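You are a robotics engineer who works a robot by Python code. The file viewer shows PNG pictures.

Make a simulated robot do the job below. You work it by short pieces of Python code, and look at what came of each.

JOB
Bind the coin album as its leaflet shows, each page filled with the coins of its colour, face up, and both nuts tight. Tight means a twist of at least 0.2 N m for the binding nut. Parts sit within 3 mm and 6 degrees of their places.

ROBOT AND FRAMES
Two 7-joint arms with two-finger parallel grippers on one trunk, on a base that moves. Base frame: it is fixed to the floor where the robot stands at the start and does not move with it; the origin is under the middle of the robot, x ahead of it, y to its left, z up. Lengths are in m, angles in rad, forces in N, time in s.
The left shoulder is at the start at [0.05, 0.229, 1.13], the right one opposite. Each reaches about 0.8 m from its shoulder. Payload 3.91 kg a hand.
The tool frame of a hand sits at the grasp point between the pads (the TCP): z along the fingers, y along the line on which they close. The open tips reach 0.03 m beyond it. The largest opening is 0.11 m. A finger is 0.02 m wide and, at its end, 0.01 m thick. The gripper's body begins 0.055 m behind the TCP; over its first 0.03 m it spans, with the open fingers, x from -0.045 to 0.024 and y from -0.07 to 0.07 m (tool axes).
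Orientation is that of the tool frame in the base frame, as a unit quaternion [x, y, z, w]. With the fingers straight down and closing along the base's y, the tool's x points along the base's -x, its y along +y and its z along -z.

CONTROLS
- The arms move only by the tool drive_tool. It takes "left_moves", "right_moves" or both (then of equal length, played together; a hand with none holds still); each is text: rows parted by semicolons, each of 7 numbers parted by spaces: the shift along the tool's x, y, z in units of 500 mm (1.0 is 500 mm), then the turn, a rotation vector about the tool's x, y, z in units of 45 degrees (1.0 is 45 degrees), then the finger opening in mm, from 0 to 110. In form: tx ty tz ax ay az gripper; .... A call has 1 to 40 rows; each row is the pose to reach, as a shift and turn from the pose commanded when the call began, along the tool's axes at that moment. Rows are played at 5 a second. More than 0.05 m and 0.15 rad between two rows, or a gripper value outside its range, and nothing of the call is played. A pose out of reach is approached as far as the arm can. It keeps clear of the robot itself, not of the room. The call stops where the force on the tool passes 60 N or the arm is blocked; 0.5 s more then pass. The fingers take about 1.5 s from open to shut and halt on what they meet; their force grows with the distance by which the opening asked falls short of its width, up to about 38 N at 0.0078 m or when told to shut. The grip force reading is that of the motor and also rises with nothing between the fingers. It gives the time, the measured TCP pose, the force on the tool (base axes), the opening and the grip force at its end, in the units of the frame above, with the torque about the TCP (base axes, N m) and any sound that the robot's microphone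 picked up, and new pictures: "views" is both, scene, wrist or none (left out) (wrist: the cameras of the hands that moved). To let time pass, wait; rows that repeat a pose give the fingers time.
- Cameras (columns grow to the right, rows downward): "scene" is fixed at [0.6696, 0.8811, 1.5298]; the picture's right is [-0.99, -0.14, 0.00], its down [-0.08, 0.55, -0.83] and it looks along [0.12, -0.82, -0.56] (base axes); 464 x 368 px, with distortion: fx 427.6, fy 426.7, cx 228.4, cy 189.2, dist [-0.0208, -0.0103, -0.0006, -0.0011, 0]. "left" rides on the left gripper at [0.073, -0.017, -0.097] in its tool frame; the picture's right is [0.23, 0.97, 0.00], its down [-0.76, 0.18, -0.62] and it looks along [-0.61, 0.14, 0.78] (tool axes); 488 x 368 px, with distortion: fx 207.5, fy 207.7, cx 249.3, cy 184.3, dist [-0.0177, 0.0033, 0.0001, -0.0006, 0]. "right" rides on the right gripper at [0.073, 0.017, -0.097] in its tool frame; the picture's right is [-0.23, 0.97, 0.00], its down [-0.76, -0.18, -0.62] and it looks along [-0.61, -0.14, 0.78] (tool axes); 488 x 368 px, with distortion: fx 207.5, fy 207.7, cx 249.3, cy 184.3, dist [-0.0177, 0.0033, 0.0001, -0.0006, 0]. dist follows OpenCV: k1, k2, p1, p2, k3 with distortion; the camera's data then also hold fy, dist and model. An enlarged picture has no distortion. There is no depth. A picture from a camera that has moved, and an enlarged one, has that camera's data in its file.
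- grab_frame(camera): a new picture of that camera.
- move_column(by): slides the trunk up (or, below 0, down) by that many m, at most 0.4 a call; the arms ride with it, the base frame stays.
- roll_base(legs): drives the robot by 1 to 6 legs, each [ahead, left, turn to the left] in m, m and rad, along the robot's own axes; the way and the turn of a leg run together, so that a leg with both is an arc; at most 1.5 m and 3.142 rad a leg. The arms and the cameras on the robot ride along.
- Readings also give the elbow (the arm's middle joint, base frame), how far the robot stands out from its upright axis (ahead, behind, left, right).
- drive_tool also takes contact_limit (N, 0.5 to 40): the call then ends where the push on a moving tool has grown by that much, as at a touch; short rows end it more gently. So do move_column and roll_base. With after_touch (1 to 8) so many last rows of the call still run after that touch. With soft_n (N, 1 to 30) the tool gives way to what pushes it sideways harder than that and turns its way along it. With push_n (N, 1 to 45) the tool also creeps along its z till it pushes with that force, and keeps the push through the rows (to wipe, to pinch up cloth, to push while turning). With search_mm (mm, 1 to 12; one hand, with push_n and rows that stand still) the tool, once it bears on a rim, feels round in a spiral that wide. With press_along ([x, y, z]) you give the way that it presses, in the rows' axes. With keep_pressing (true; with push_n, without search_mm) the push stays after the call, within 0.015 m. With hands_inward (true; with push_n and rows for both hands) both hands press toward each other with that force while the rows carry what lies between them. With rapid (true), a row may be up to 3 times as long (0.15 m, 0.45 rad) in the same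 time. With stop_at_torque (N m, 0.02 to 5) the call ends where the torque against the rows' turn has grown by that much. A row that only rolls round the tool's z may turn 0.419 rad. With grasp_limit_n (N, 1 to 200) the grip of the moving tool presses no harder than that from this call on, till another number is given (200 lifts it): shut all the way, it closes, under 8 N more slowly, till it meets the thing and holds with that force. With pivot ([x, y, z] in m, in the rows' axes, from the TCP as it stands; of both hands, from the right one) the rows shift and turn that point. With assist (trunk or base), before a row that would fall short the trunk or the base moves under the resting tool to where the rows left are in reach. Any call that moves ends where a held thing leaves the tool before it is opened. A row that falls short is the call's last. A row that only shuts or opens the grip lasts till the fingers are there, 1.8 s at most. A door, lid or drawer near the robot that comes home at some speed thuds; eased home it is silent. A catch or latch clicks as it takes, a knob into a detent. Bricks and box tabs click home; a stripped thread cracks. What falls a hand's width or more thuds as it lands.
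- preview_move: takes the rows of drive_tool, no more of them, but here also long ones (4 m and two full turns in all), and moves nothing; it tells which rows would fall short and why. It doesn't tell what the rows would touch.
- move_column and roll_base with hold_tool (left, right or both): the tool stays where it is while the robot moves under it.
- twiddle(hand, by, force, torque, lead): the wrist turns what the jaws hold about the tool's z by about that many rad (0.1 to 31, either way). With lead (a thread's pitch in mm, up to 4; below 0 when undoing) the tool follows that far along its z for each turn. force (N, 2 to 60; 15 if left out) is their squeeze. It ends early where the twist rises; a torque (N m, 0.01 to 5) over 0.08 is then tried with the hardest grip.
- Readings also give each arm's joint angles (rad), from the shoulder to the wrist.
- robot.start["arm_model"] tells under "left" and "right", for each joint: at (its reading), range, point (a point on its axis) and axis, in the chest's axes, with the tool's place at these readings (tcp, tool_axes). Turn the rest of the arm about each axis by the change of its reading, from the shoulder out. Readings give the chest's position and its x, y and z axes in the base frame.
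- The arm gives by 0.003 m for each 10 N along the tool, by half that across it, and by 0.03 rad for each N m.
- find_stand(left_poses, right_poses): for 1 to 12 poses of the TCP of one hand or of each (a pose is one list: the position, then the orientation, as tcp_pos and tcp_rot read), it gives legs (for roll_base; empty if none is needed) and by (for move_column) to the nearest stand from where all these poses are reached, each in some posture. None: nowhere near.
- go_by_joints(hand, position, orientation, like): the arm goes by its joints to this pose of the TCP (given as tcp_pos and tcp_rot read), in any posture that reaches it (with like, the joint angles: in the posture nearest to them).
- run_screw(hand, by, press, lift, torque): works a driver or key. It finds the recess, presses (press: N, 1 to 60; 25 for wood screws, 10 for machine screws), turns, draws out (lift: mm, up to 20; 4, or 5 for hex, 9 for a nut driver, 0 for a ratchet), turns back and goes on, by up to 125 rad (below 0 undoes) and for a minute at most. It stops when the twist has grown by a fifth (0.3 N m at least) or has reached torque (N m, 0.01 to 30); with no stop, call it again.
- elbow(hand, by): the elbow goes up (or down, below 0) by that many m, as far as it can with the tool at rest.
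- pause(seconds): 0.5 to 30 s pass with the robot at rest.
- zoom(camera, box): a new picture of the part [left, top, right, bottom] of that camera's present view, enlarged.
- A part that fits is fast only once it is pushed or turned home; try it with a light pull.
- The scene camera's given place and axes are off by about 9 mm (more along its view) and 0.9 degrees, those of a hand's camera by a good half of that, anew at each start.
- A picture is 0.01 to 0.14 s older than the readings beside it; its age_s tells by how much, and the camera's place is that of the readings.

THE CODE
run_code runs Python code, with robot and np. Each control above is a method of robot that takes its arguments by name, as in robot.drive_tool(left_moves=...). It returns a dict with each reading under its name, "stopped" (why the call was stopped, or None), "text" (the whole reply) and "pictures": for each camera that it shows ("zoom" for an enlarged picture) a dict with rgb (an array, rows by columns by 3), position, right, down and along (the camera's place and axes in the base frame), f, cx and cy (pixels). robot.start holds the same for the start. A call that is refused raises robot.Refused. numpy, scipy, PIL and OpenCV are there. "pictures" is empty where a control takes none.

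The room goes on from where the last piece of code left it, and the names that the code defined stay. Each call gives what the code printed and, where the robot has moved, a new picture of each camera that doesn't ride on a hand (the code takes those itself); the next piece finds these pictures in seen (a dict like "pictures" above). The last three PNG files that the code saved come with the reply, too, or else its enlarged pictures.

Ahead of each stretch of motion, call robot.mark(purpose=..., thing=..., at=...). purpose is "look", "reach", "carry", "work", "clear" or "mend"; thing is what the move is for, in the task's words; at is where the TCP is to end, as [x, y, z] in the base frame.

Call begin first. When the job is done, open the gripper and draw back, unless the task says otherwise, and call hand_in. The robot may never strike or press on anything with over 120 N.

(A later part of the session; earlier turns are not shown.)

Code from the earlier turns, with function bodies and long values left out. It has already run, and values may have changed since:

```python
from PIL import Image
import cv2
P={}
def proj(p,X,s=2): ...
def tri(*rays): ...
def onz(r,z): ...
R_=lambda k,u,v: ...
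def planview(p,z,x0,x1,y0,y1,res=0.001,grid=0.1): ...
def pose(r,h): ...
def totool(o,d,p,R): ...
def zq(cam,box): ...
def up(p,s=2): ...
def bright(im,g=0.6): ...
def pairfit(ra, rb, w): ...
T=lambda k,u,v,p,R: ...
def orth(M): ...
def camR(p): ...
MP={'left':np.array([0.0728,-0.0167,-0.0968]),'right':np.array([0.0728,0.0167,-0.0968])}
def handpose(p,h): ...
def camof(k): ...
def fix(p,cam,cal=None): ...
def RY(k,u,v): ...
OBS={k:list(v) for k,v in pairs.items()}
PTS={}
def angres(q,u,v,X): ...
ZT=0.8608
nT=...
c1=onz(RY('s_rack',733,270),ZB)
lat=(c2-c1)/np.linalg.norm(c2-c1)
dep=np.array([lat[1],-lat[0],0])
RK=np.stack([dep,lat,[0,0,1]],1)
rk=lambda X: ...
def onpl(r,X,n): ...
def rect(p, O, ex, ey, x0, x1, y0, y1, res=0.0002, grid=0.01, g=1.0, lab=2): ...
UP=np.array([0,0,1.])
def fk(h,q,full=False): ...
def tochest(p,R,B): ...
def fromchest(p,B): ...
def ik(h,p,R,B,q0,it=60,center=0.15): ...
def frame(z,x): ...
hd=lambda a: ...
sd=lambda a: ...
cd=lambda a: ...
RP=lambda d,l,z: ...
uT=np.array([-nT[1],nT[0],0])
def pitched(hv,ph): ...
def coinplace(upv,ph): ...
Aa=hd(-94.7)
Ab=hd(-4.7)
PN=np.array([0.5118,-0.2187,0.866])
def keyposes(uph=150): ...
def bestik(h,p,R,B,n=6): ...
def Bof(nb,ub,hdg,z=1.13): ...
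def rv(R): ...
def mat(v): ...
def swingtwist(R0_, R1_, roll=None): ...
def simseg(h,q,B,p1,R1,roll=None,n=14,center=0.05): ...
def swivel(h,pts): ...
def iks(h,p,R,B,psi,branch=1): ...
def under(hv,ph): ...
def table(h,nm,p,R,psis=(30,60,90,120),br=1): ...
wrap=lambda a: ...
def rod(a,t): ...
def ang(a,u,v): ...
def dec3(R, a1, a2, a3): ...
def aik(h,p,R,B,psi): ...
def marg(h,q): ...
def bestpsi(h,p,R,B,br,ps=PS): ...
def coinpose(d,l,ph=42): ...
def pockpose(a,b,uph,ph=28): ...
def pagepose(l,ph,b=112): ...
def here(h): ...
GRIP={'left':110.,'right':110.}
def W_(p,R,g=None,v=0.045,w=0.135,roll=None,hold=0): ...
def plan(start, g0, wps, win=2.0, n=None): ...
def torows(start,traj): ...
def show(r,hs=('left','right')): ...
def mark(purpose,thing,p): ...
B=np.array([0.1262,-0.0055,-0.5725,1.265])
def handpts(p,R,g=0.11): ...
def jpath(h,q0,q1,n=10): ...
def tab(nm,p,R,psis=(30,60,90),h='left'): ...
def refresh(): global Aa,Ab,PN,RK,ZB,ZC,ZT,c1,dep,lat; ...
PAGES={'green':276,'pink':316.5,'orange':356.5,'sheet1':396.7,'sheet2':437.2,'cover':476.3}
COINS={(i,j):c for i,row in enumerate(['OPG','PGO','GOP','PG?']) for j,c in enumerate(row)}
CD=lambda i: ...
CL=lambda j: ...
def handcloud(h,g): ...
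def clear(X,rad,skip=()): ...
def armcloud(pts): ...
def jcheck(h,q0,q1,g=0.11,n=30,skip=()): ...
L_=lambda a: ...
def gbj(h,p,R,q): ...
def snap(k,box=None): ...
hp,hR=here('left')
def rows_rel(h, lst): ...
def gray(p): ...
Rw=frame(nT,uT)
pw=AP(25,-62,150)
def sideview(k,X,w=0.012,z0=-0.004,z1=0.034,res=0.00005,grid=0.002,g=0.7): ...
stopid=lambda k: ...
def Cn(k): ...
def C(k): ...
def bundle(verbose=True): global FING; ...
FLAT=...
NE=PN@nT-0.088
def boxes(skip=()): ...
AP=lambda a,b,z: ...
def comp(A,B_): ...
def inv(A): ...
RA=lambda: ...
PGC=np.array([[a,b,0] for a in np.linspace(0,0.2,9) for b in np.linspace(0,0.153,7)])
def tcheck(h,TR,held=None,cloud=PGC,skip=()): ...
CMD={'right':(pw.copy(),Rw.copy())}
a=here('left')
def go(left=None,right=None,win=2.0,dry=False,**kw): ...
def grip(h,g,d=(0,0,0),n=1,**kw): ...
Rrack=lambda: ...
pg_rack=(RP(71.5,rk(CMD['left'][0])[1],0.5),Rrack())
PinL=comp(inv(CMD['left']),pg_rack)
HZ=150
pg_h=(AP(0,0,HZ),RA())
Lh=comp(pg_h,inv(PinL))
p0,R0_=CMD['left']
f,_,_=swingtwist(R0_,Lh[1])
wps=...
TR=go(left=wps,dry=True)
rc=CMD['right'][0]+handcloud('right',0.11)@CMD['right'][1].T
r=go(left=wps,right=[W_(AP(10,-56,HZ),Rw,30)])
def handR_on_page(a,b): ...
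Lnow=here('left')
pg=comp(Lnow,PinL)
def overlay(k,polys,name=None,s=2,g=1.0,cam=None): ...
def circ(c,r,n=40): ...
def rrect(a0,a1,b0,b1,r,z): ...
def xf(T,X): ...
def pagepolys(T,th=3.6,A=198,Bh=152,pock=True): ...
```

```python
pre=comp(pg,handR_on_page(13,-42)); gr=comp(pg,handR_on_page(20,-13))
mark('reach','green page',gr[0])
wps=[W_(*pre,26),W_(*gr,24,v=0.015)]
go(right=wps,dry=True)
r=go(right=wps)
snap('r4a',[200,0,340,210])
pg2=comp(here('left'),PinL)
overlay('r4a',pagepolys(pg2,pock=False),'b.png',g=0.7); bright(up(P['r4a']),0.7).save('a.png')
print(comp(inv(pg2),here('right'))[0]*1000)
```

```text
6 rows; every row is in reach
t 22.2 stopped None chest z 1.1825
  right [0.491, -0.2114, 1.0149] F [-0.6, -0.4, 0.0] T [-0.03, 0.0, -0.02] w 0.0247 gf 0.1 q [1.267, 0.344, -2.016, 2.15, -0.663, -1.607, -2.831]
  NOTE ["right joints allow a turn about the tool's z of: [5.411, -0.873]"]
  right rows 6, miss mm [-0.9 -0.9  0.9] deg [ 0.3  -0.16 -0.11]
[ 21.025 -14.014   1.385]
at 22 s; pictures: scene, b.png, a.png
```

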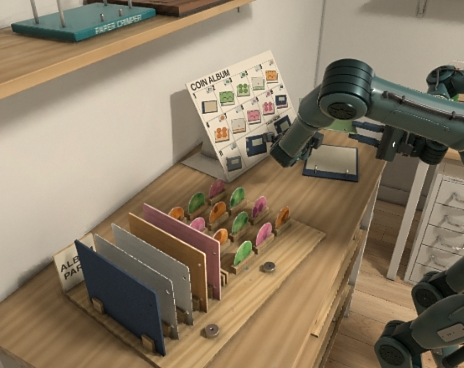

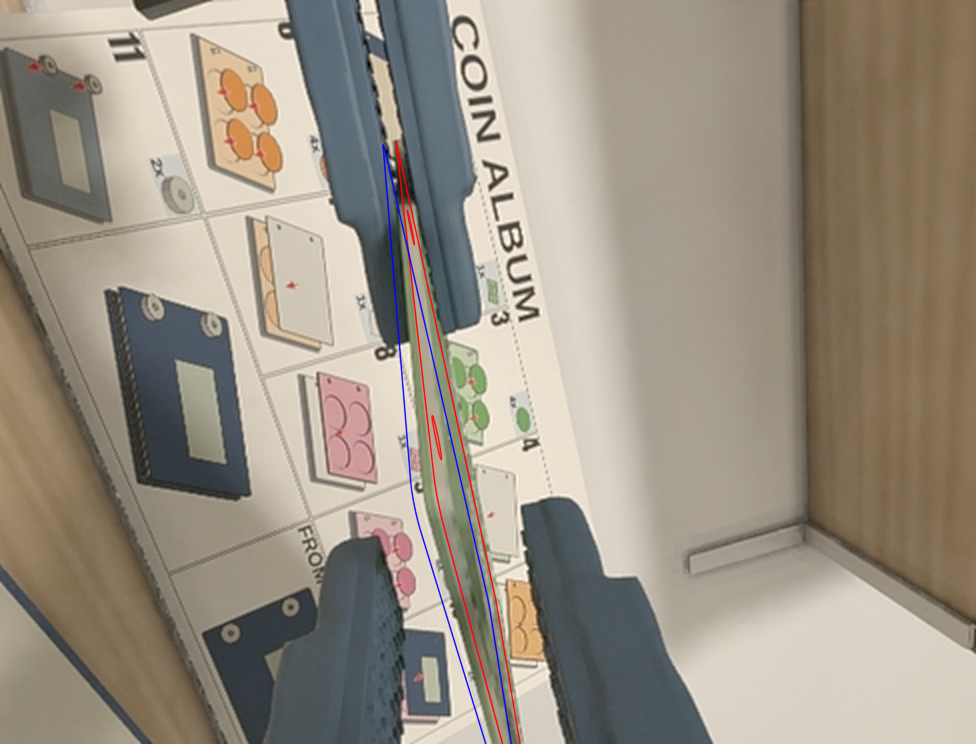

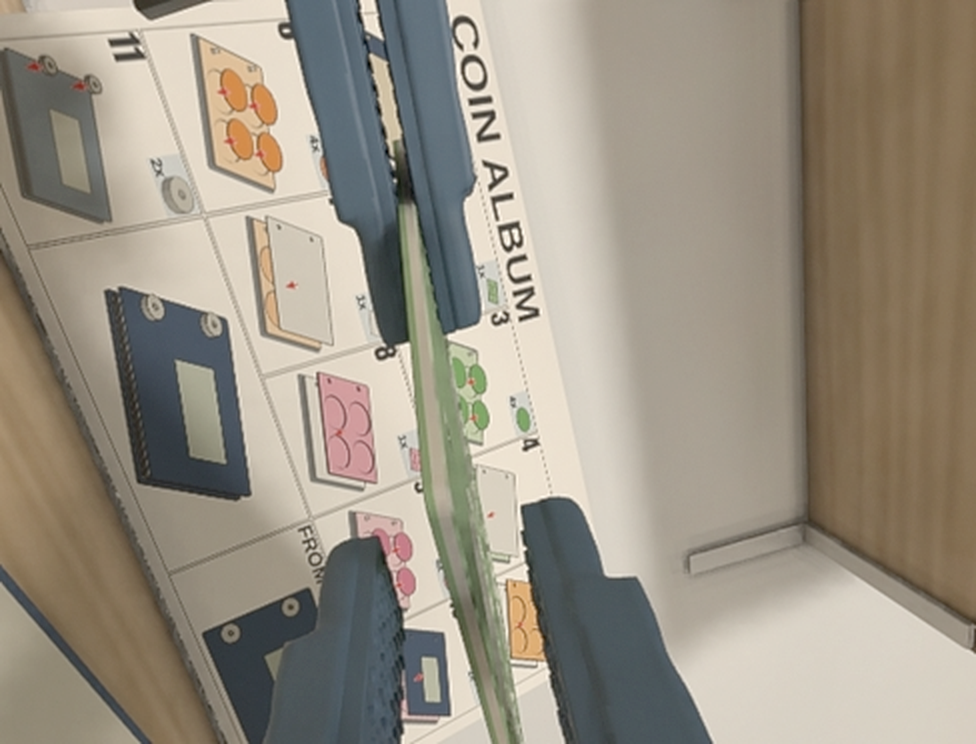

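```python
r=grip('right',0,n=3); show(r,['left'])
PinR=inv(handR_on_page(20,-13))
def pagetarget(h_under,tilt=0,th=3.6,da=0,db=0,yaw=0,roll=0):
    # near hole over the near post, page underside h_under mm above the back cover, far edge lowered by tilt degrees
    R=rod(UP,np.radians(yaw))@RA()@rod([1,0,0],-np.radians(tilt))@rod([0,1,0],-np.radians(roll))
    return AP(11.5+da,30.5+db,h_under)-R@np.array([0.0115,0.0305,-th/2000]),R
hov=comp(pagetarget(32),inv(PinR)); print(hov[0])
p0,R0_=CMD['left']
Robs=pitched(hd(-85),45); pobs=AP(-110,76,225)-Robs@MP['left']; print(pobs)
wl=[W_(p0,R0_,26),W_(p0-R0_[:,2]*0.045,R0_,40,v=0.025),W_(pobs,Robs,69)]
TR=go(left=wl,dry=True); tcheck('left',TR['left'])
def bothsh(q): return np.r_[wrap([q[0]+np.pi,np.pi-q[1],q[2]+np.pi]),q[3:]]
for psi in (120,135,150): print(psi,[bothsh(s).round(2) for s in aik('left',pobs,Robs,B,psi)])
```

```text
t 23.4 stopped None chest z 1.1825
  right [0.491, -0.2116, 1.0151] F [-0.7, 0.9, 1.3] T [0.02, -0.02, -0.01] w 0.0033 gf 38.1 q [1.267, 0.344, -2.016, 2.15, -0.665, -1.607, -2.831]
  NOTE ["right joints allow a turn about the tool's z of: [5.411, -0.873]"]
t 23.4 stopped None chest z 1.1825
  left [0.6157, -0.1878, 1.0316] F [0.5, 0.2, -0.7] T [0.1, -0.11, 0.0] w 0.0036 gf 38.5 q [-1.169, 2.548, 0.419, 1.607, 1.072, 1.049, -1.114]
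  NOTE ["right joints allow a turn about the tool's z of: [5.411, -0.873]"]
[ 0.4672 -0.2241  0.8968]
[ 0.5512 -0.12    0.9681]
17 rows; every row is in reach
left hand (0.076, (0, 0), 5) wrist (0.069, (1, 0), 2)
120 [array([-1.04,  2.23,  0.64,  2.26, -2.37,  0.31,  0.94]), array([-1.04,  2.23,  0.64,  2.26,  0.77, -0.31, -2.21])]
135 [array([-0.87,  2.43,  0.39,  2.26, -3.14,  0.21,  1.83]), array([-0.87,  2.43,  0.39,  2.26,  0.  , -0.21, -1.31])]
150 [array([-0.78,  2.65,  0.23,  2.26,  2.37,  0.31,  2.73]), array([-0.78,  2.65,  0.23,  2.26, -0.77, -0.31, -0.41])]
at 23 s; pictures: scene
```

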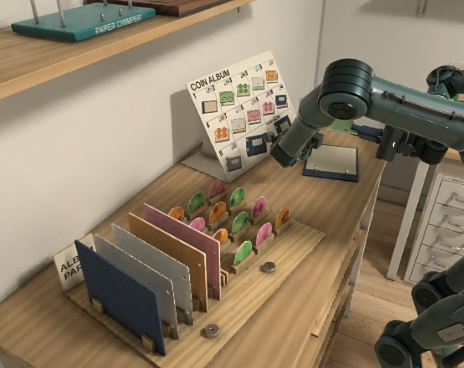

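```python
mark('clear','green page',pobs)
r=go(left=wl); show(r,['right'])
snap('r5a',[200,0,340,260])
overlay('r5a',pagepolys(comp(here('right'),PinR),pock=False),'b.png',g=0.7)
snap('l6'); up(P['l6']).save('a.png')
```

```text
t 27.5 stopped None chest z 1.1823
  left [0.5489, -0.1201, 0.9684] F [-0.2, 0.4, 0.3] T [0.01, 0.0, 0.0] w 0.0693 gf 0.0 q [-1.011, 2.257, 0.597, 2.26, 0.688, -0.291, -2.114]
  NOTE ["left joints allow a turn about the tool's z of: [2.269, -5.411]"]
  left rows 17, miss mm [ 0.5  0.3 -0.6] deg [ 0.19 -0.25 -0.22]
t 27.5 stopped None chest z 1.1823
  right [0.4903, -0.2119, 1.0149] F [0.3, 0.5, -0.2] T [0.02, 0.05, 0.02] w 0.0033 gf 38.4 q [1.269, 0.344, -2.018, 2.15, -0.661, -1.606, -2.836]
  NOTE ["left joints allow a turn about the tool's z of: [2.269, -5.411]"]
at 28 s; pictures: scene, b.png, a.png
```

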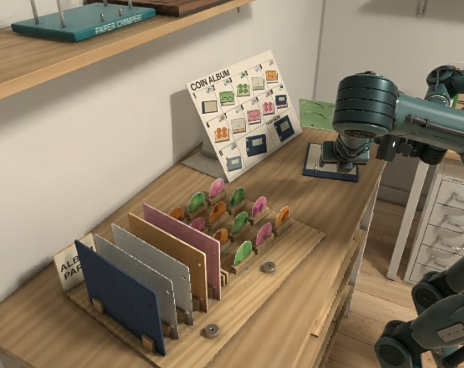

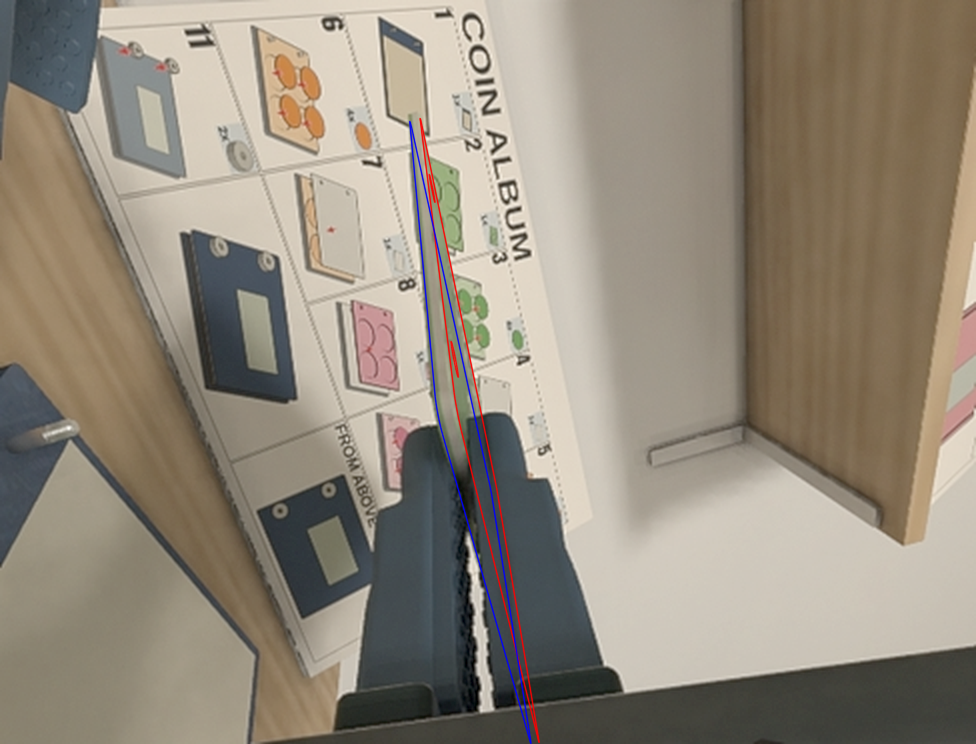

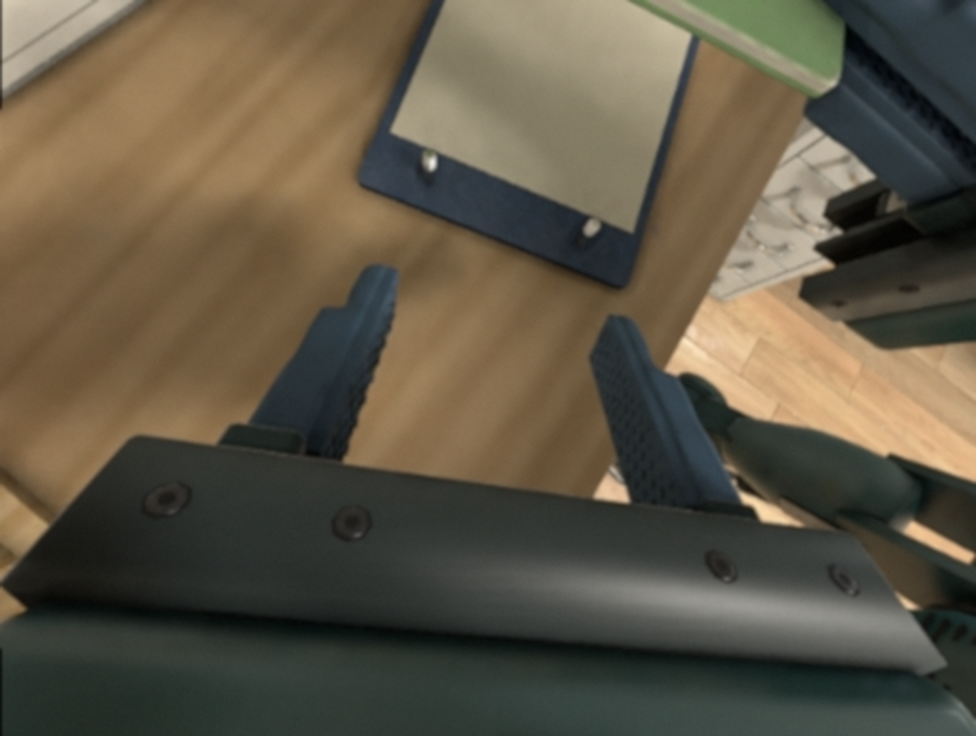

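```python
snap('l6a',[170,30,340,160]); snap('l6b',[185,50,265,110]); snap('l6c',[255,85,335,145])
hov=comp(pagetarget(32,db=-2),inv(PinR))
wr=[W_(hov[0]+UP*0.05-nT*0.003,hov[1]),W_(*hov,v=0.018)]
TR=go(right=wr,dry=True); tcheck('right',TR['right'])
mark('carry','green page',hov[0])
r=go(right=wr)
snap('l7'); snap('l7a',[170,20,350,160]); snap('r6'); snap('r6a',[195,20,300,150])
up(P['l7a']).save('a.png'); bright(up(P['r6a']),0.7).save('b.png'); up(P['l7']).save('c.png')
```

```text
7 rows; every row is in reach
right hand (0.009, 'table', 5) wrist (0.052, 'table', 6)
t 29.3 stopped None chest z 1.1806
  right [0.4648, -0.2238, 0.897] F [-0.5, -0.4, 0.0] T [0.07, 0.03, 0.01] w 0.0033 gf 37.6 q [1.061, 0.304, -2.136, 1.948, -0.728, -1.689, -2.749]
  NOTE ["right joints allow a turn about the tool's z of: [6.283, -0.698]"]
  right rows 7, miss mm [-0.8 -0.4  1. ] deg [0.12 0.15 0.33]
at 29 s; pictures: scene, a.png, b.png, c.png
```

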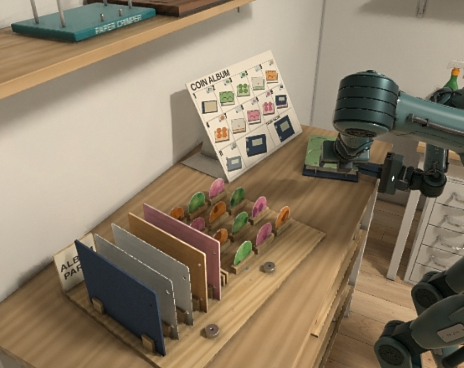

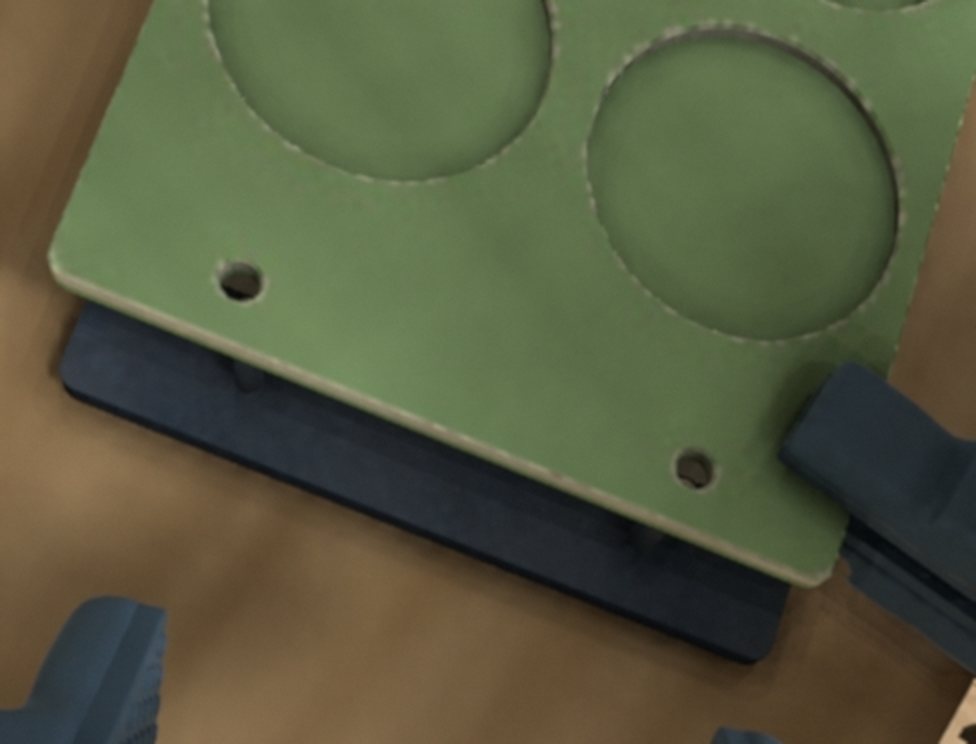

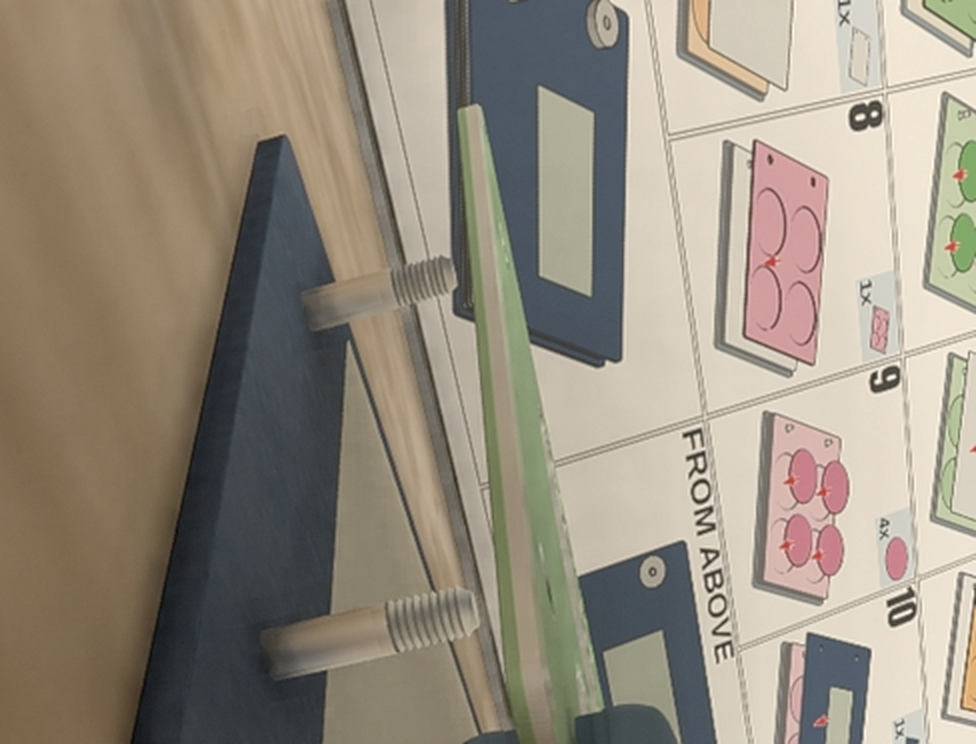

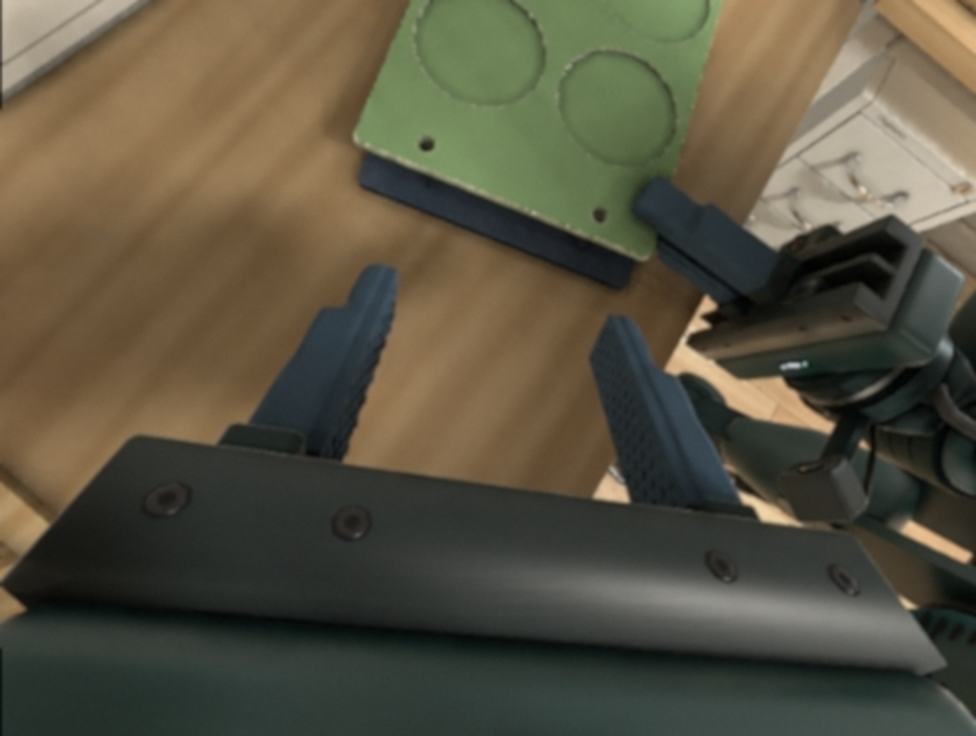

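```python
snap('l7b',[185,50,265,110]); snap('l7c',[255,85,335,145])
def side(ks,name,g=0.75,s=2):
    ims=[np.array(bright(up(P[k],s),g)) for k in ks]; Image.fromarray(np.hstack(ims)).save(name)
def crop(k,u,v,r=110,z=3,g=0.75):
    im=bright(up(P[k]),g).crop((u-r,v-r,u+r,v+r)).resize((2*r*z,2*r*z),Image.BICUBIC); return im
def tiles(items,name,r=60,z=4,g=0.75,cols=4):
    # items: (pic, predicted 3D point or pixel); a cross marks the centre, ticks every 10 px
    T=[]
    for k,X in items:
        uv=proj(C(k),X)[0] if len(X)==3 else np.array(X,float); u,v=np.round(uv).astype(int)
        a=np.array(crop(k,u,v,r,z,g)); c=r*z+z//2
        for t in range(-r+10,r,10):
            cv2.circle(a,(c+t*z,c),1,(255,0,0),-1); cv2.circle(a,(c,c+t*z),1,(255,0,0),-1)
        cv2.putText(a,'%s (%d,%d)'%(k,u,v),(4,14),0,0.5,(255,255,0)); T.append(a)
    while len(T)%cols and len(T)>cols: T.append(np.zeros_like(T[0]))
    Image.fromarray(np.vstack([np.hstack(T[i:i+cols]) for i in range(0,len(T),cols)])).save(name)
pn,pf=PTS['post_near_top'],PTS['post_far_top']
tiles([('l6b',pf),('l6c',pn),('l6a',PTS['paper_far_post']),('l6a',PTS['paper_near_post']),('r6a',pf),('r6a',pn),('r6a',(508,262)),('r6a',(551,590))],'a.png',r=50,z=4)
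pgp=comp(here('right'),PinR)
tiles([('l7b',xf(pgp,[0.0115,0.121,0.0018])),('l7c',xf(pgp,[0.0115,0.0305,0.0018]))],'b.png',r=100,z=3)
```

```text
at 29 s; pictures: a.png, b.png
```

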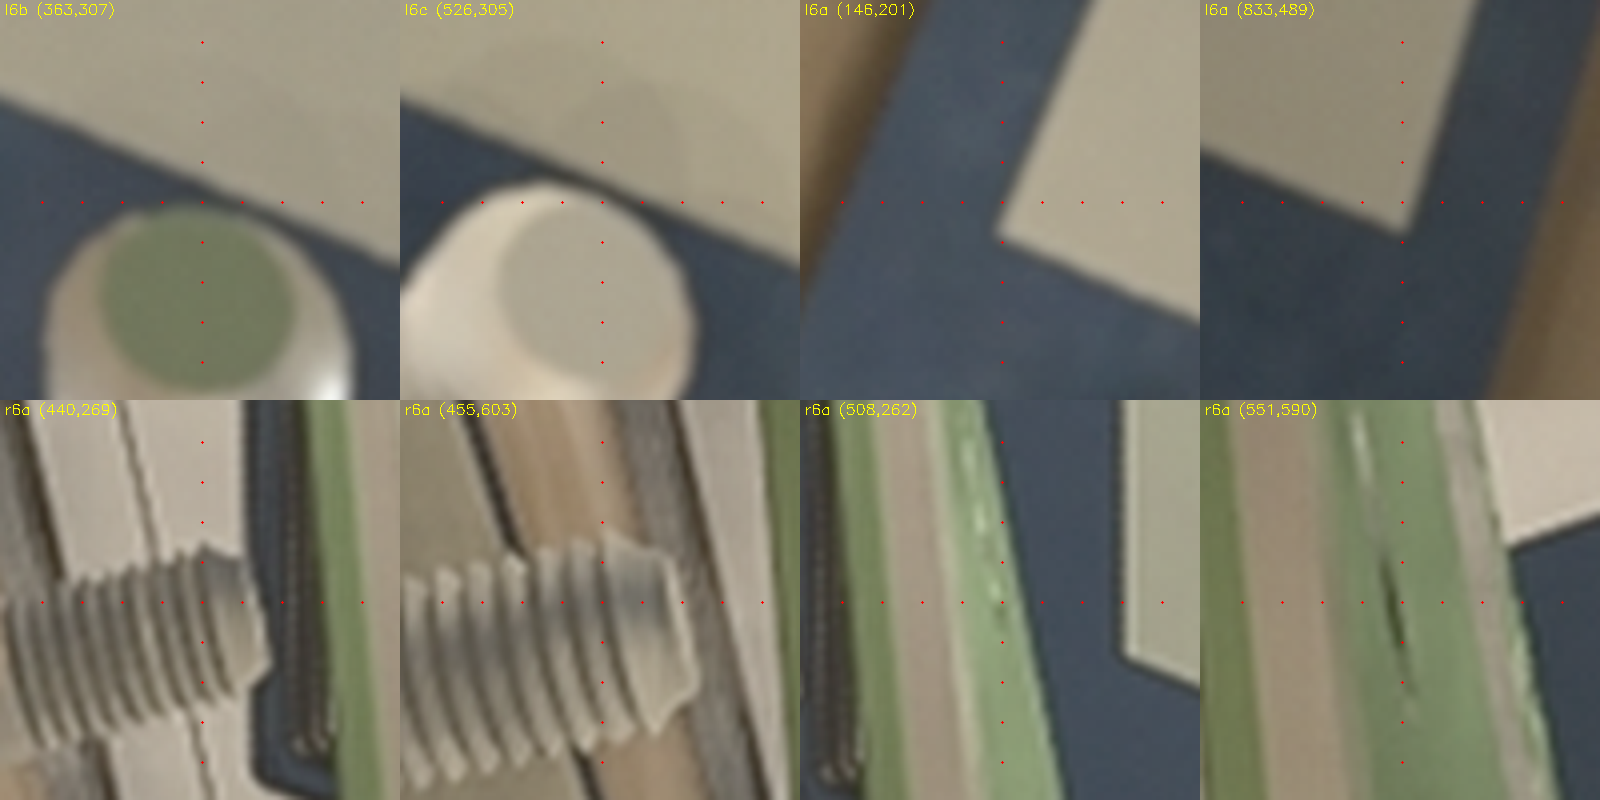

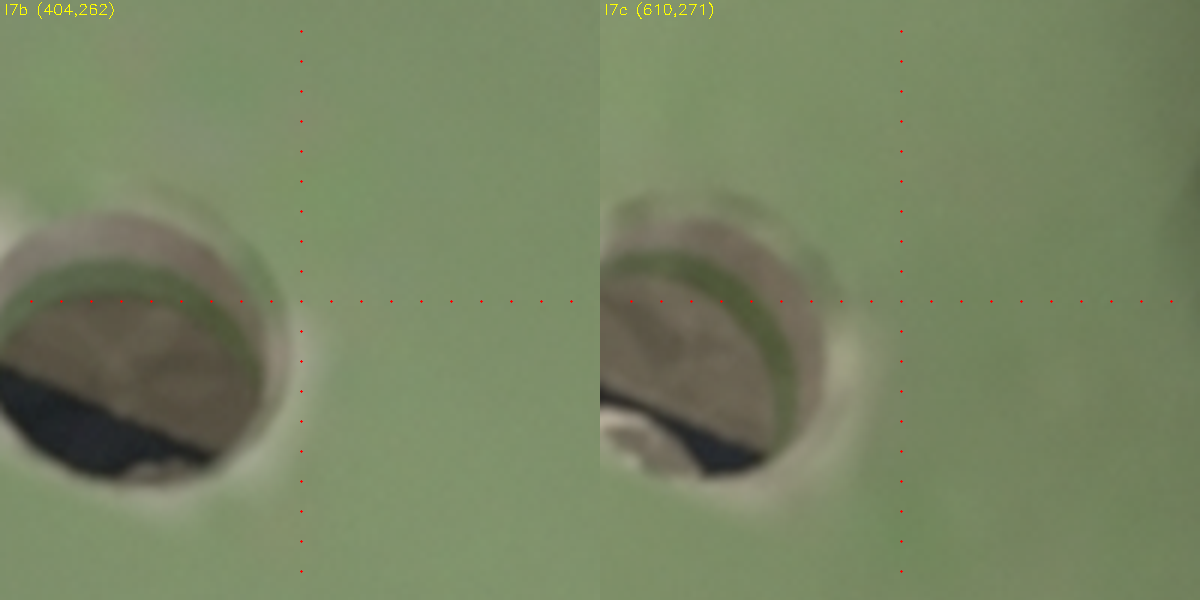

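```python
def match(kr,kn,X,half=0.008,srch=0.005,res=0.0002,ex=None,ey=None):
    ex=Aa if ex is None else ex; ey=Ab if ey is None else ey
    A=rect(C(kr),X,ex,ey,-half,half,-half,half,res,0).astype('float32'); Bm=rect(C(kn),X,ex,ey,-half-srch,half+srch,-half-srch,half+srch,res,0).astype('float32')
    m=cv2.matchTemplate(Bm,A,cv2.TM_CCOEFF_NORMED); j,i=np.unravel_index(m.argmax(),m.shape)
    sub=lambda a,b,c:0.5*(a-c)/(a-2*b+c)
    di=sub(*m[j,i-1:i+2]) if 0<i<m.shape[1]-1 else 0; dj=sub(*m[j-1:j+2,i]) if 0<j<m.shape[0]-1 else 0
    d=ex*((i+di)*res-srch)+ey*(srch-(j+dj)*res)
    return proj(C(kr),X)[0],proj(C(kn),X+d)[0],float(m.max()),d
OBS['post_far_top']+=[('l6b',361.7,331),('r6a',453.5,271.8)]; OBS['post_near_top']+=[('l6c',523,328),('r6a',475.5,608)]
OBS['paper_far_post']+=[('l6a',144.5,208.8),('r6a',349,339,3)]; OBS['paper_near_post'].append(('l6a',834.5,497))
bundle(False); refresh()
for nm,X in (('cf',AP(-3,154,0)),('cn',AP(-3,-3,0))):
    a,b,sc,d=match('l6a','l7a',X,half=0.006); print(nm,a,b,sc,d*1000)
    OBS['tie_'+nm]=[('l6a',*a,0.7),('l7a',*b,0.7)]; PTS['tie_'+nm]=X; FLAT[0].append('tie_'+nm)
OBS['gh_far']=[('l7b',351.3,278),('r6a',503.5,242,4)]; OBS['gh_near']=[('l7c',537.7,286),('r6a',547,580,4)]
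bundle(); refresh()
ab=lambda X:(RA().T@(np.array(X)-AP(0,0,0)))*1000
for k in('gh_far','gh_near','post_far_top','post_near_top'): print(k,ab(PTS[k]).round(2))
```

```text
scene [-6.2261  4.4928 -4.8084] [ 0.1103 -1.1415 -0.4294]
left [-1.7904 -1.8776  4.8421] [ 0.0956  0.4151 -0.0477]
right [-8.0131 -2.4276  8.2931] [ 0.2014 -0.0888 -0.0112]
fing [  9.4748  28.1043 -45.0272] cost 21.732573304731012 262
ZB 0.8679763898092412 ZT 0.8586532365005118 ZC 0.8639341772139253 c1 [0.5758 0.0617 0.868 ] dep -28.415329572004577 Ab -4.580625655345526 0.09030642363808902
cf [ 63.5461 347.6986] [ 69.7817 379.3824] 0.9923909902572632 [0.8774 0.4906 0.    ]
cn [810.9942 646.8361] [760.6531 655.6577] 0.989652693271637 [0.4234 0.8659 0.    ]
scene [-6.0871  4.4602 -4.761 ] [ 0.1067 -1.1532 -0.4245]
left [-1.8118 -2.0362  4.9854] [ 0.0816  0.4266 -0.0585]
right [-8.0793 -2.6017  8.4423] [ 0.181  -0.0658  0.0011]
fing [  9.4791  28.299  -44.8234] cost 24.22030783848236 286
('left', np.float64(0.3791), np.float64(0.2467), np.float64(1.223)) [0.  0.2 0. ] [-0.02  0.02 -0.01]
('left', np.float64(0.5664), np.float64(-0.1018), np.float64(1.0876)) [ 0.3 -0.9 -0.6] [0.05 0.01 0.02]
('left', np.float64(0.5671), np.float64(-0.1018), np.float64(1.0892)) [ 0.4 -0.3  0.3] [ 0.02  0.05 -0.04]
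('left', np.float64(0.5799), np.float64(-0.0026), np.float64(1.2225)) [-0.4  0.4 -0.8] [-0.02 -0.05 -0.02]
('left', np.float64(0.6499), np.float64(0.3579), np.float64(1.2028)) [ 0.2 -0.2 -0.1] [ 0.03  0.   -0.01]
('left', np.float64(0.7315), np.float64(0.315), np.float64(1.0909)) [ 0.2  0.3 -0. ] [-0.04  0.04  0.06]
('right', np.float64(0.2541), np.float64(-0.1146), np.float64(1.2964)) [-0.1 -0.3 -0.1] [ 0.04 -0.02  0.02]
('right', np.float64(0.2773), np.float64(-0.2394), np.float64(1.2963)) [ 0.3  0.4 -0. ] [-0.05  0.05  0.02]
('right', np.float64(0.3503), np.float64(-0.1239), np.float64(1.0285)) [-0.8 -0.4 -0.9] [ 0.07 -0.05 -0.08]
('right', np.float64(0.3953), np.float64(-0.1249), np.float64(0.9149)) [-1.7 -0.8 -0.1] [ 0.04 -0.05  0.01]
paper_near_post [ 0.4808 -0.2339  0.8639] [0.2, 0.1, 0.1, 0.2, 0.2, 0.4]
paper_far_post [ 0.6288 -0.2457  0.8639] [0.2, 0.1, 0.4, 0.2, 0.2, 0.6]
paper_near_out [ 0.4676 -0.4015  0.8639] [0.2, 0.1, 0.2]
post_near_top [ 0.511  -0.2183  0.8891] [0.2, 0.6, 0.2, 0.3, 0.1, 0.1]
post_far_top [ 0.6011 -0.2256  0.889 ] [0.2, 0.6, 0.4, 0.1, 0.0]
spot [ 0.4653 -0.2435  0.8586] [0.3, 0.5, 0.7]
spot2 [0.5296 0.0061 0.8586] [0.0, 0.0]
spot3 [0.5925 0.0613 0.868 ] [0.4, 0.2, 0.1, 0.2]
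nut1 [0.7015 0.2063 0.8797] [0.3, 0.5, 0.1, 0.4]
nut2 [0.7911 0.39   0.8797] [0.3, 0.2, 0.1]
spot4 [0.7372 0.2432 0.8679] [0.3, 0.2, 0.2, 0.2]
spot5 [0.7496 0.2105 0.868 ] [0.4, 0.3, 0.6, 0.2]
greenbot [0.7718 0.2733 0.8696] [0.4, 0.4]
pinkbot [0.7911 0.3088 0.8692] [0.4, 0.4]
orangebot [0.8107 0.344  0.869 ] [0.2, 0.2]
paper_far_out [ 0.6155 -0.4137  0.8639] [0.2, 0.2, 0.2, 0.2]
spot6 [0.6431 0.1014 0.868 ] [0.1, 0.1]
ghole_lo [0.7819 0.2687 0.8977] [0.1, 0.1]
s2hole [0.8596 0.4105 0.9894] [0.2, 0.2]
s1hole [0.8407 0.3747 0.9885] [0.1, 0.1]
leafbase [ 1.0138 -0.2265  0.8612] [0.7, 0.2, 0.9]
spot7 [0.7476 0.2556 0.868 ] [0.2, 0.1, 0.2]
tie_cf [ 0.6354 -0.2138  0.8639] [0.0, 0.0]
tie_cn [ 0.4787 -0.2012  0.8639] [0.0, 0.0]
gh_far [ 0.6018 -0.2242  0.8984] [0.4, 0.4]
gh_near [ 0.5131 -0.2178  0.8974] [0.3, 0.3]
ZB 0.8679615458418599 ZT 0.8586091894428253 ZC 0.8638892532692863 c1 [0.5759 0.0618 0.868 ] dep -28.412576813588135 Ab -4.624316273419155 0.09037445241741277
gh_far [  9.99 121.5   34.47]
gh_near [10.77 32.52 33.56]
post_far_top [ 11.5  120.87  25.13]
post_near_top [11.5 30.5 25.2]
at 29 s; pictures: none, as the robot has not moved
```

```python
def topview(k,z,a0,a1,b0,b1,res=0.00005,grid=0.002,g=0.75,lab=2):
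    # seen from above with a to the right and b upward
    return rect(C(k),AP(0,0,z),Aa,Ab,a0/1000,a1/1000,b0/1000,b1/1000,res,grid,g,lab)
Image.fromarray(np.hstack([topview('l7b',34.4,-4,22,108,134),topview('l7c',33.6,-4,22,18,44)])).save('a.png')
Image.fromarray(topview('l7a',34,-12,110,-12,165,0.0002,0.01)).save('b.png')
```

```text
Traceback (most recent call last):
  File "code51", line 5, in <module>
    Image.fromarray(np.hstack([topview('l7b',34.4,-4,22,108,134),topview('l7c',33.6,-4,22,18,44)])).save('a.png')
                    ~~~~~~~~~^^^^^^^^^^^^^^^^^^^^^^^^^^^^^^^^^^^^^^^^^^^^^^^^^^^^^^^^^^^^^^^^^^^^^
ValueError: all the input array dimensions except for the concatenation axis must match exactly, but along dimension 0, the array at index 0 has size 521 and the array at index 1 has size 520
at 29 s; pictures: none, as the robot has not moved
```

```python
def hs(ims,name):
    H=min(i.shape[0] for i in ims); Image.fromarray(np.hstack([i[:H] for i in ims])).save(name)
hs([topview('l7b',34.4,-4,22,108,134),topview('l7c',33.6,-4,22,18,44)],'a.png')
Image.fromarray(topview('l7a',34,-12,110,-12,165,0.0002,0.01)).save('b.png')
```

```text
at 29 s; pictures: a.png, b.png
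```

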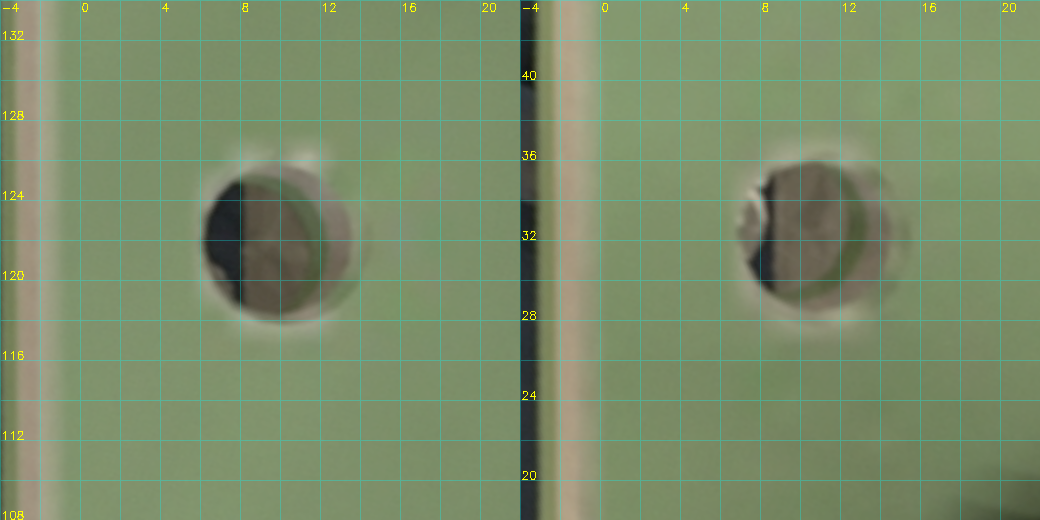

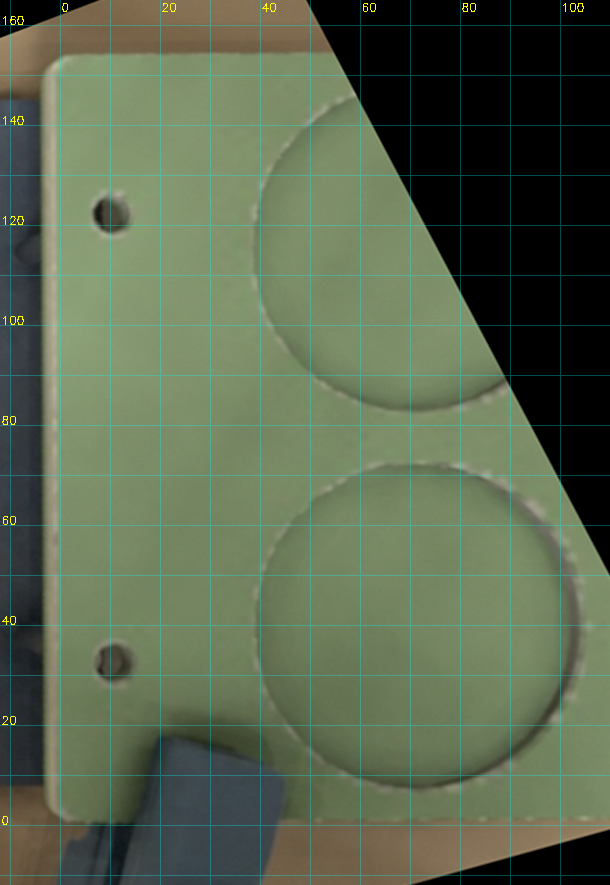

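```python
def about(T,c,Rw_,d=np.zeros(3)): return c+Rw_@(T[0]-c)+d, Rw_@T[1]
def seat_wps(hn,hf,h_now,h_end,tilt=3.0):
    # hn,hf: measured hole places (a,b) in mm; h_now: underside height at the near hole
    pn_,pf_=ab(PTS['post_near_top'])[:2],ab(PTS['post_far_top'])[:2]
    hn=np.array(hn,float);hf=np.array(hf,float)
    yaw=np.arctan2(*(pf_-pn_)[::-1])-np.arctan2(*(hf-hn)[::-1]); d=(pn_+pf_-hn-hf)/2
    print('corr',d.round(2),np.degrees(yaw).round(2))
    T1=about(CMD['right'],AP(*(hn+hf)/2,h_now),rod(UP,yaw),(Aa*d[0]+Ab*d[1])/1000)
    T2=about(T1,AP(*pn_,h_now),rod(T1[1][:,0],np.radians(tilt)),UP*(h_end-h_now)/1000)
    assert tilt<=0 or T2[1][2,2]<T1[1][2,2]
    return [W_(*T1,hold=1),W_(*T2,v=0.004)],T2
wr,T2=seat_wps((10.7,32.3),(9.9,121.9),30.0,12.0)
mark('carry','green page',T2[0])
r=go(right=wr,win=1,contact_limit=3)
snap('l8a',[170,20,350,160]); snap('r7a',[195,20,330,200])
up(P['l8a']).save('a.png'); bright(up(P['r7a']),0.7).save('b.png')
```

```text
corr [ 1.2  -1.41] -0.51
t 30.8 stopped stopped in row 5 (right hand): the force on the tool changed by as much as was asked; the commanded pose now lies on the row's line, as far along as the tool got chest z 1.1806
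  right [0.4641, -0.2245, 0.8916] F [-0.2, 0.5, -0.5] T [0.05, 0.07, 0.02] w 0.0033 gf 37.4 q [1.052, 0.307, -2.129, 1.95, -0.707, -1.684, -2.752]
  NOTE ["right joints allow a turn about the tool's z of: [6.283, -0.698]", "stopped in row 5 (right hand): the force on the tool changed by as much as was asked; the commanded pose now lies on the row's line, as far along as the tool got"]
  right rows 6, miss mm [-1.4 -0.5 11.4] deg [-0.23 -1.2   0.27]
  CMD reset to measured
at 31 s; pictures: scene, a.png, b.png
```

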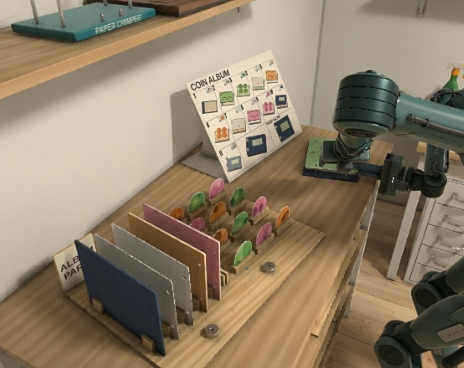

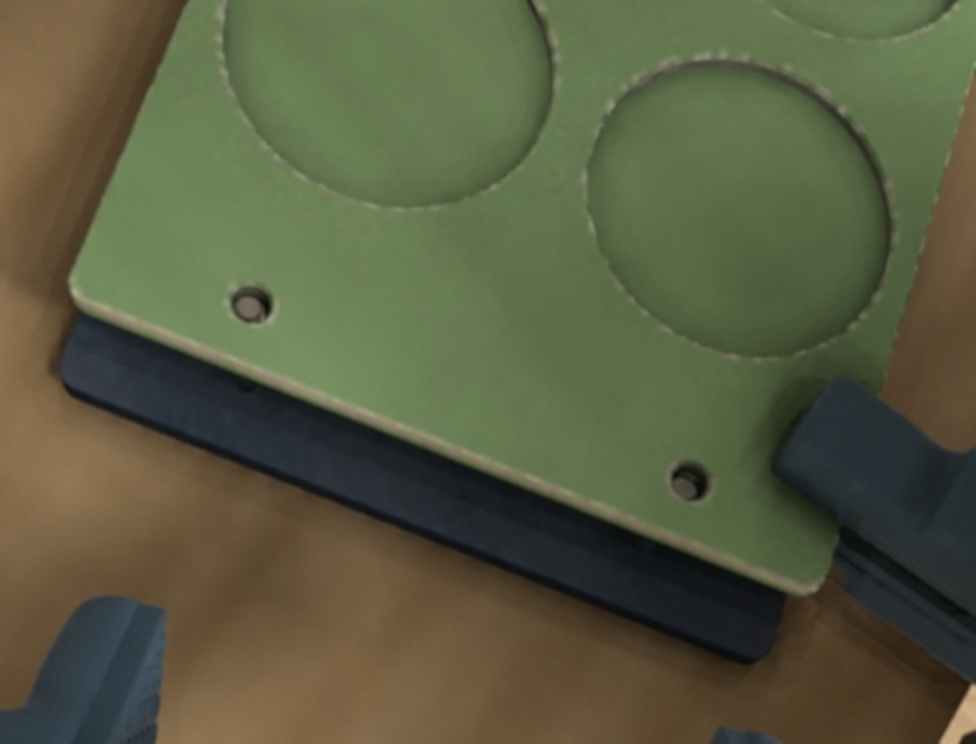

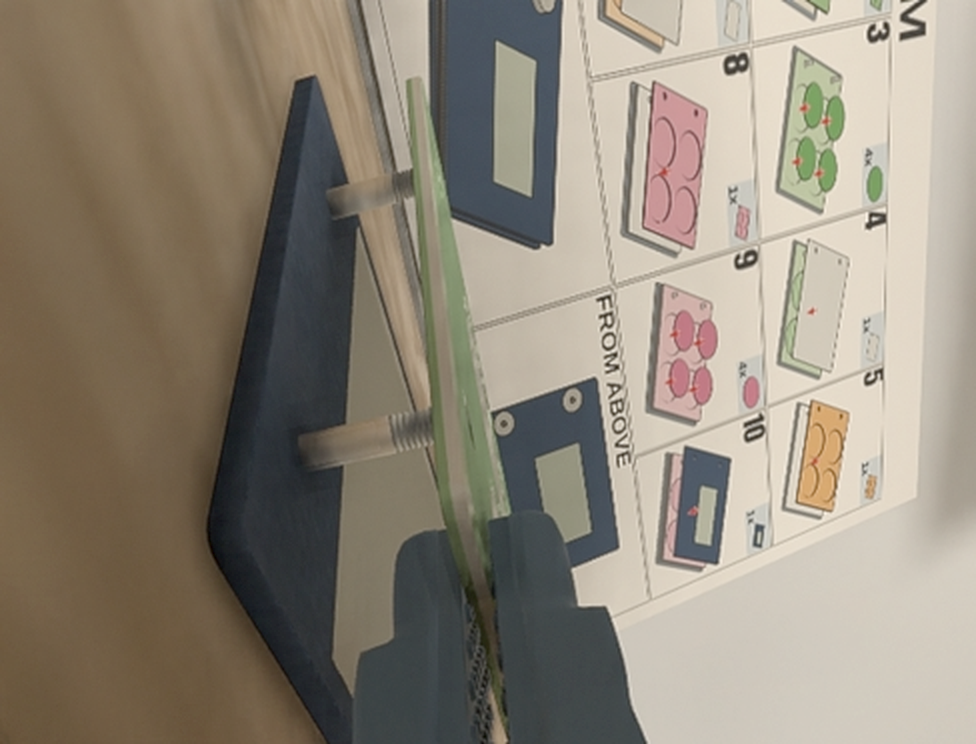

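```python
snap('l8b',[185,50,265,110]); snap('l8c',[255,85,335,145])
hs([topview('l8b',25.2,-2,24,108,134),topview('l8c',25.2,-2,24,18,44)],'a.png')
for nm,X in (('cf',PTS['tie_cf']),('cn',PTS['tie_cn'])): print(match('l6a','l8a',X,half=0.006)[2:])
```

```text
(0.9868923425674438, array([0.0007, 0.    , 0.    ]))
(0.9878301024436951, array([0.0005, 0.0004, 0.    ]))
at 31 s; pictures: a.png
```

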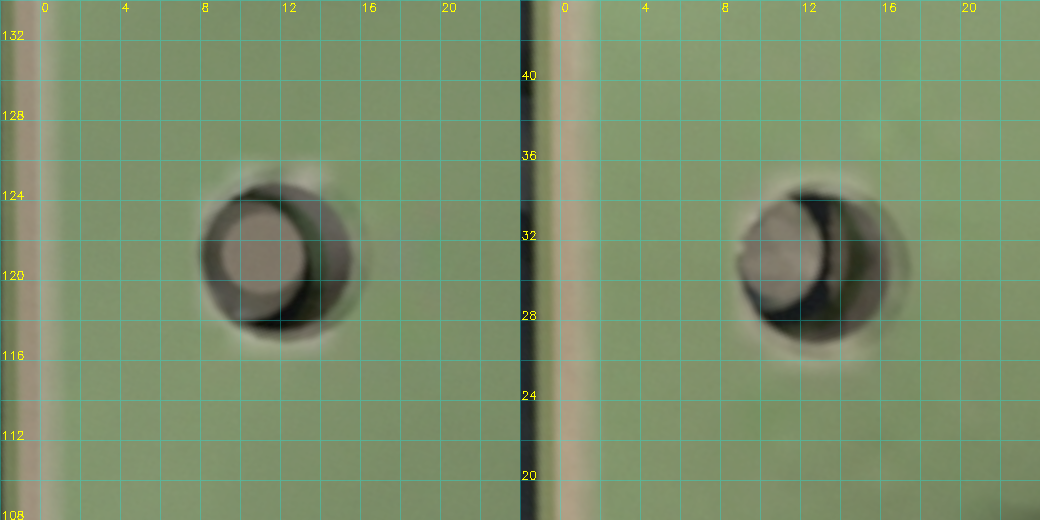

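```python
T2=about(CMD['right'],AP(11.5,30.5,24),rod(CMD['right'][1][:,0],np.radians(1.5)),(-0.3*Aa+0.4*Ab-11.3*UP)/1000)
r=go(right=[W_(*T2,v=0.004)],win=1,contact_limit=6)
snap('l9a',[170,20,350,160]); snap('r8a',[195,20,330,200])
up(P['l9a']).save('a.png'); bright(up(P['r8a']),0.7).save('b.png')
```

```text
t 31.9 stopped None chest z 1.1806
  right [0.4646, -0.2238, 0.8817] F [0.2, 0.5, 0.7] T [0.03, 0.05, -0.03] w 0.0033 gf 38.2 q [1.04, 0.304, -2.126, 1.934, -0.684, -1.669, -2.751]
  NOTE ["right joints allow a turn about the tool's z of: [6.283, -0.698]"]
  right rows 4, miss mm [ 1.3 -0.  -0.2] deg [-0.18  0.24 -0.2 ]
at 32 s; pictures: scene, a.png, b.png
```

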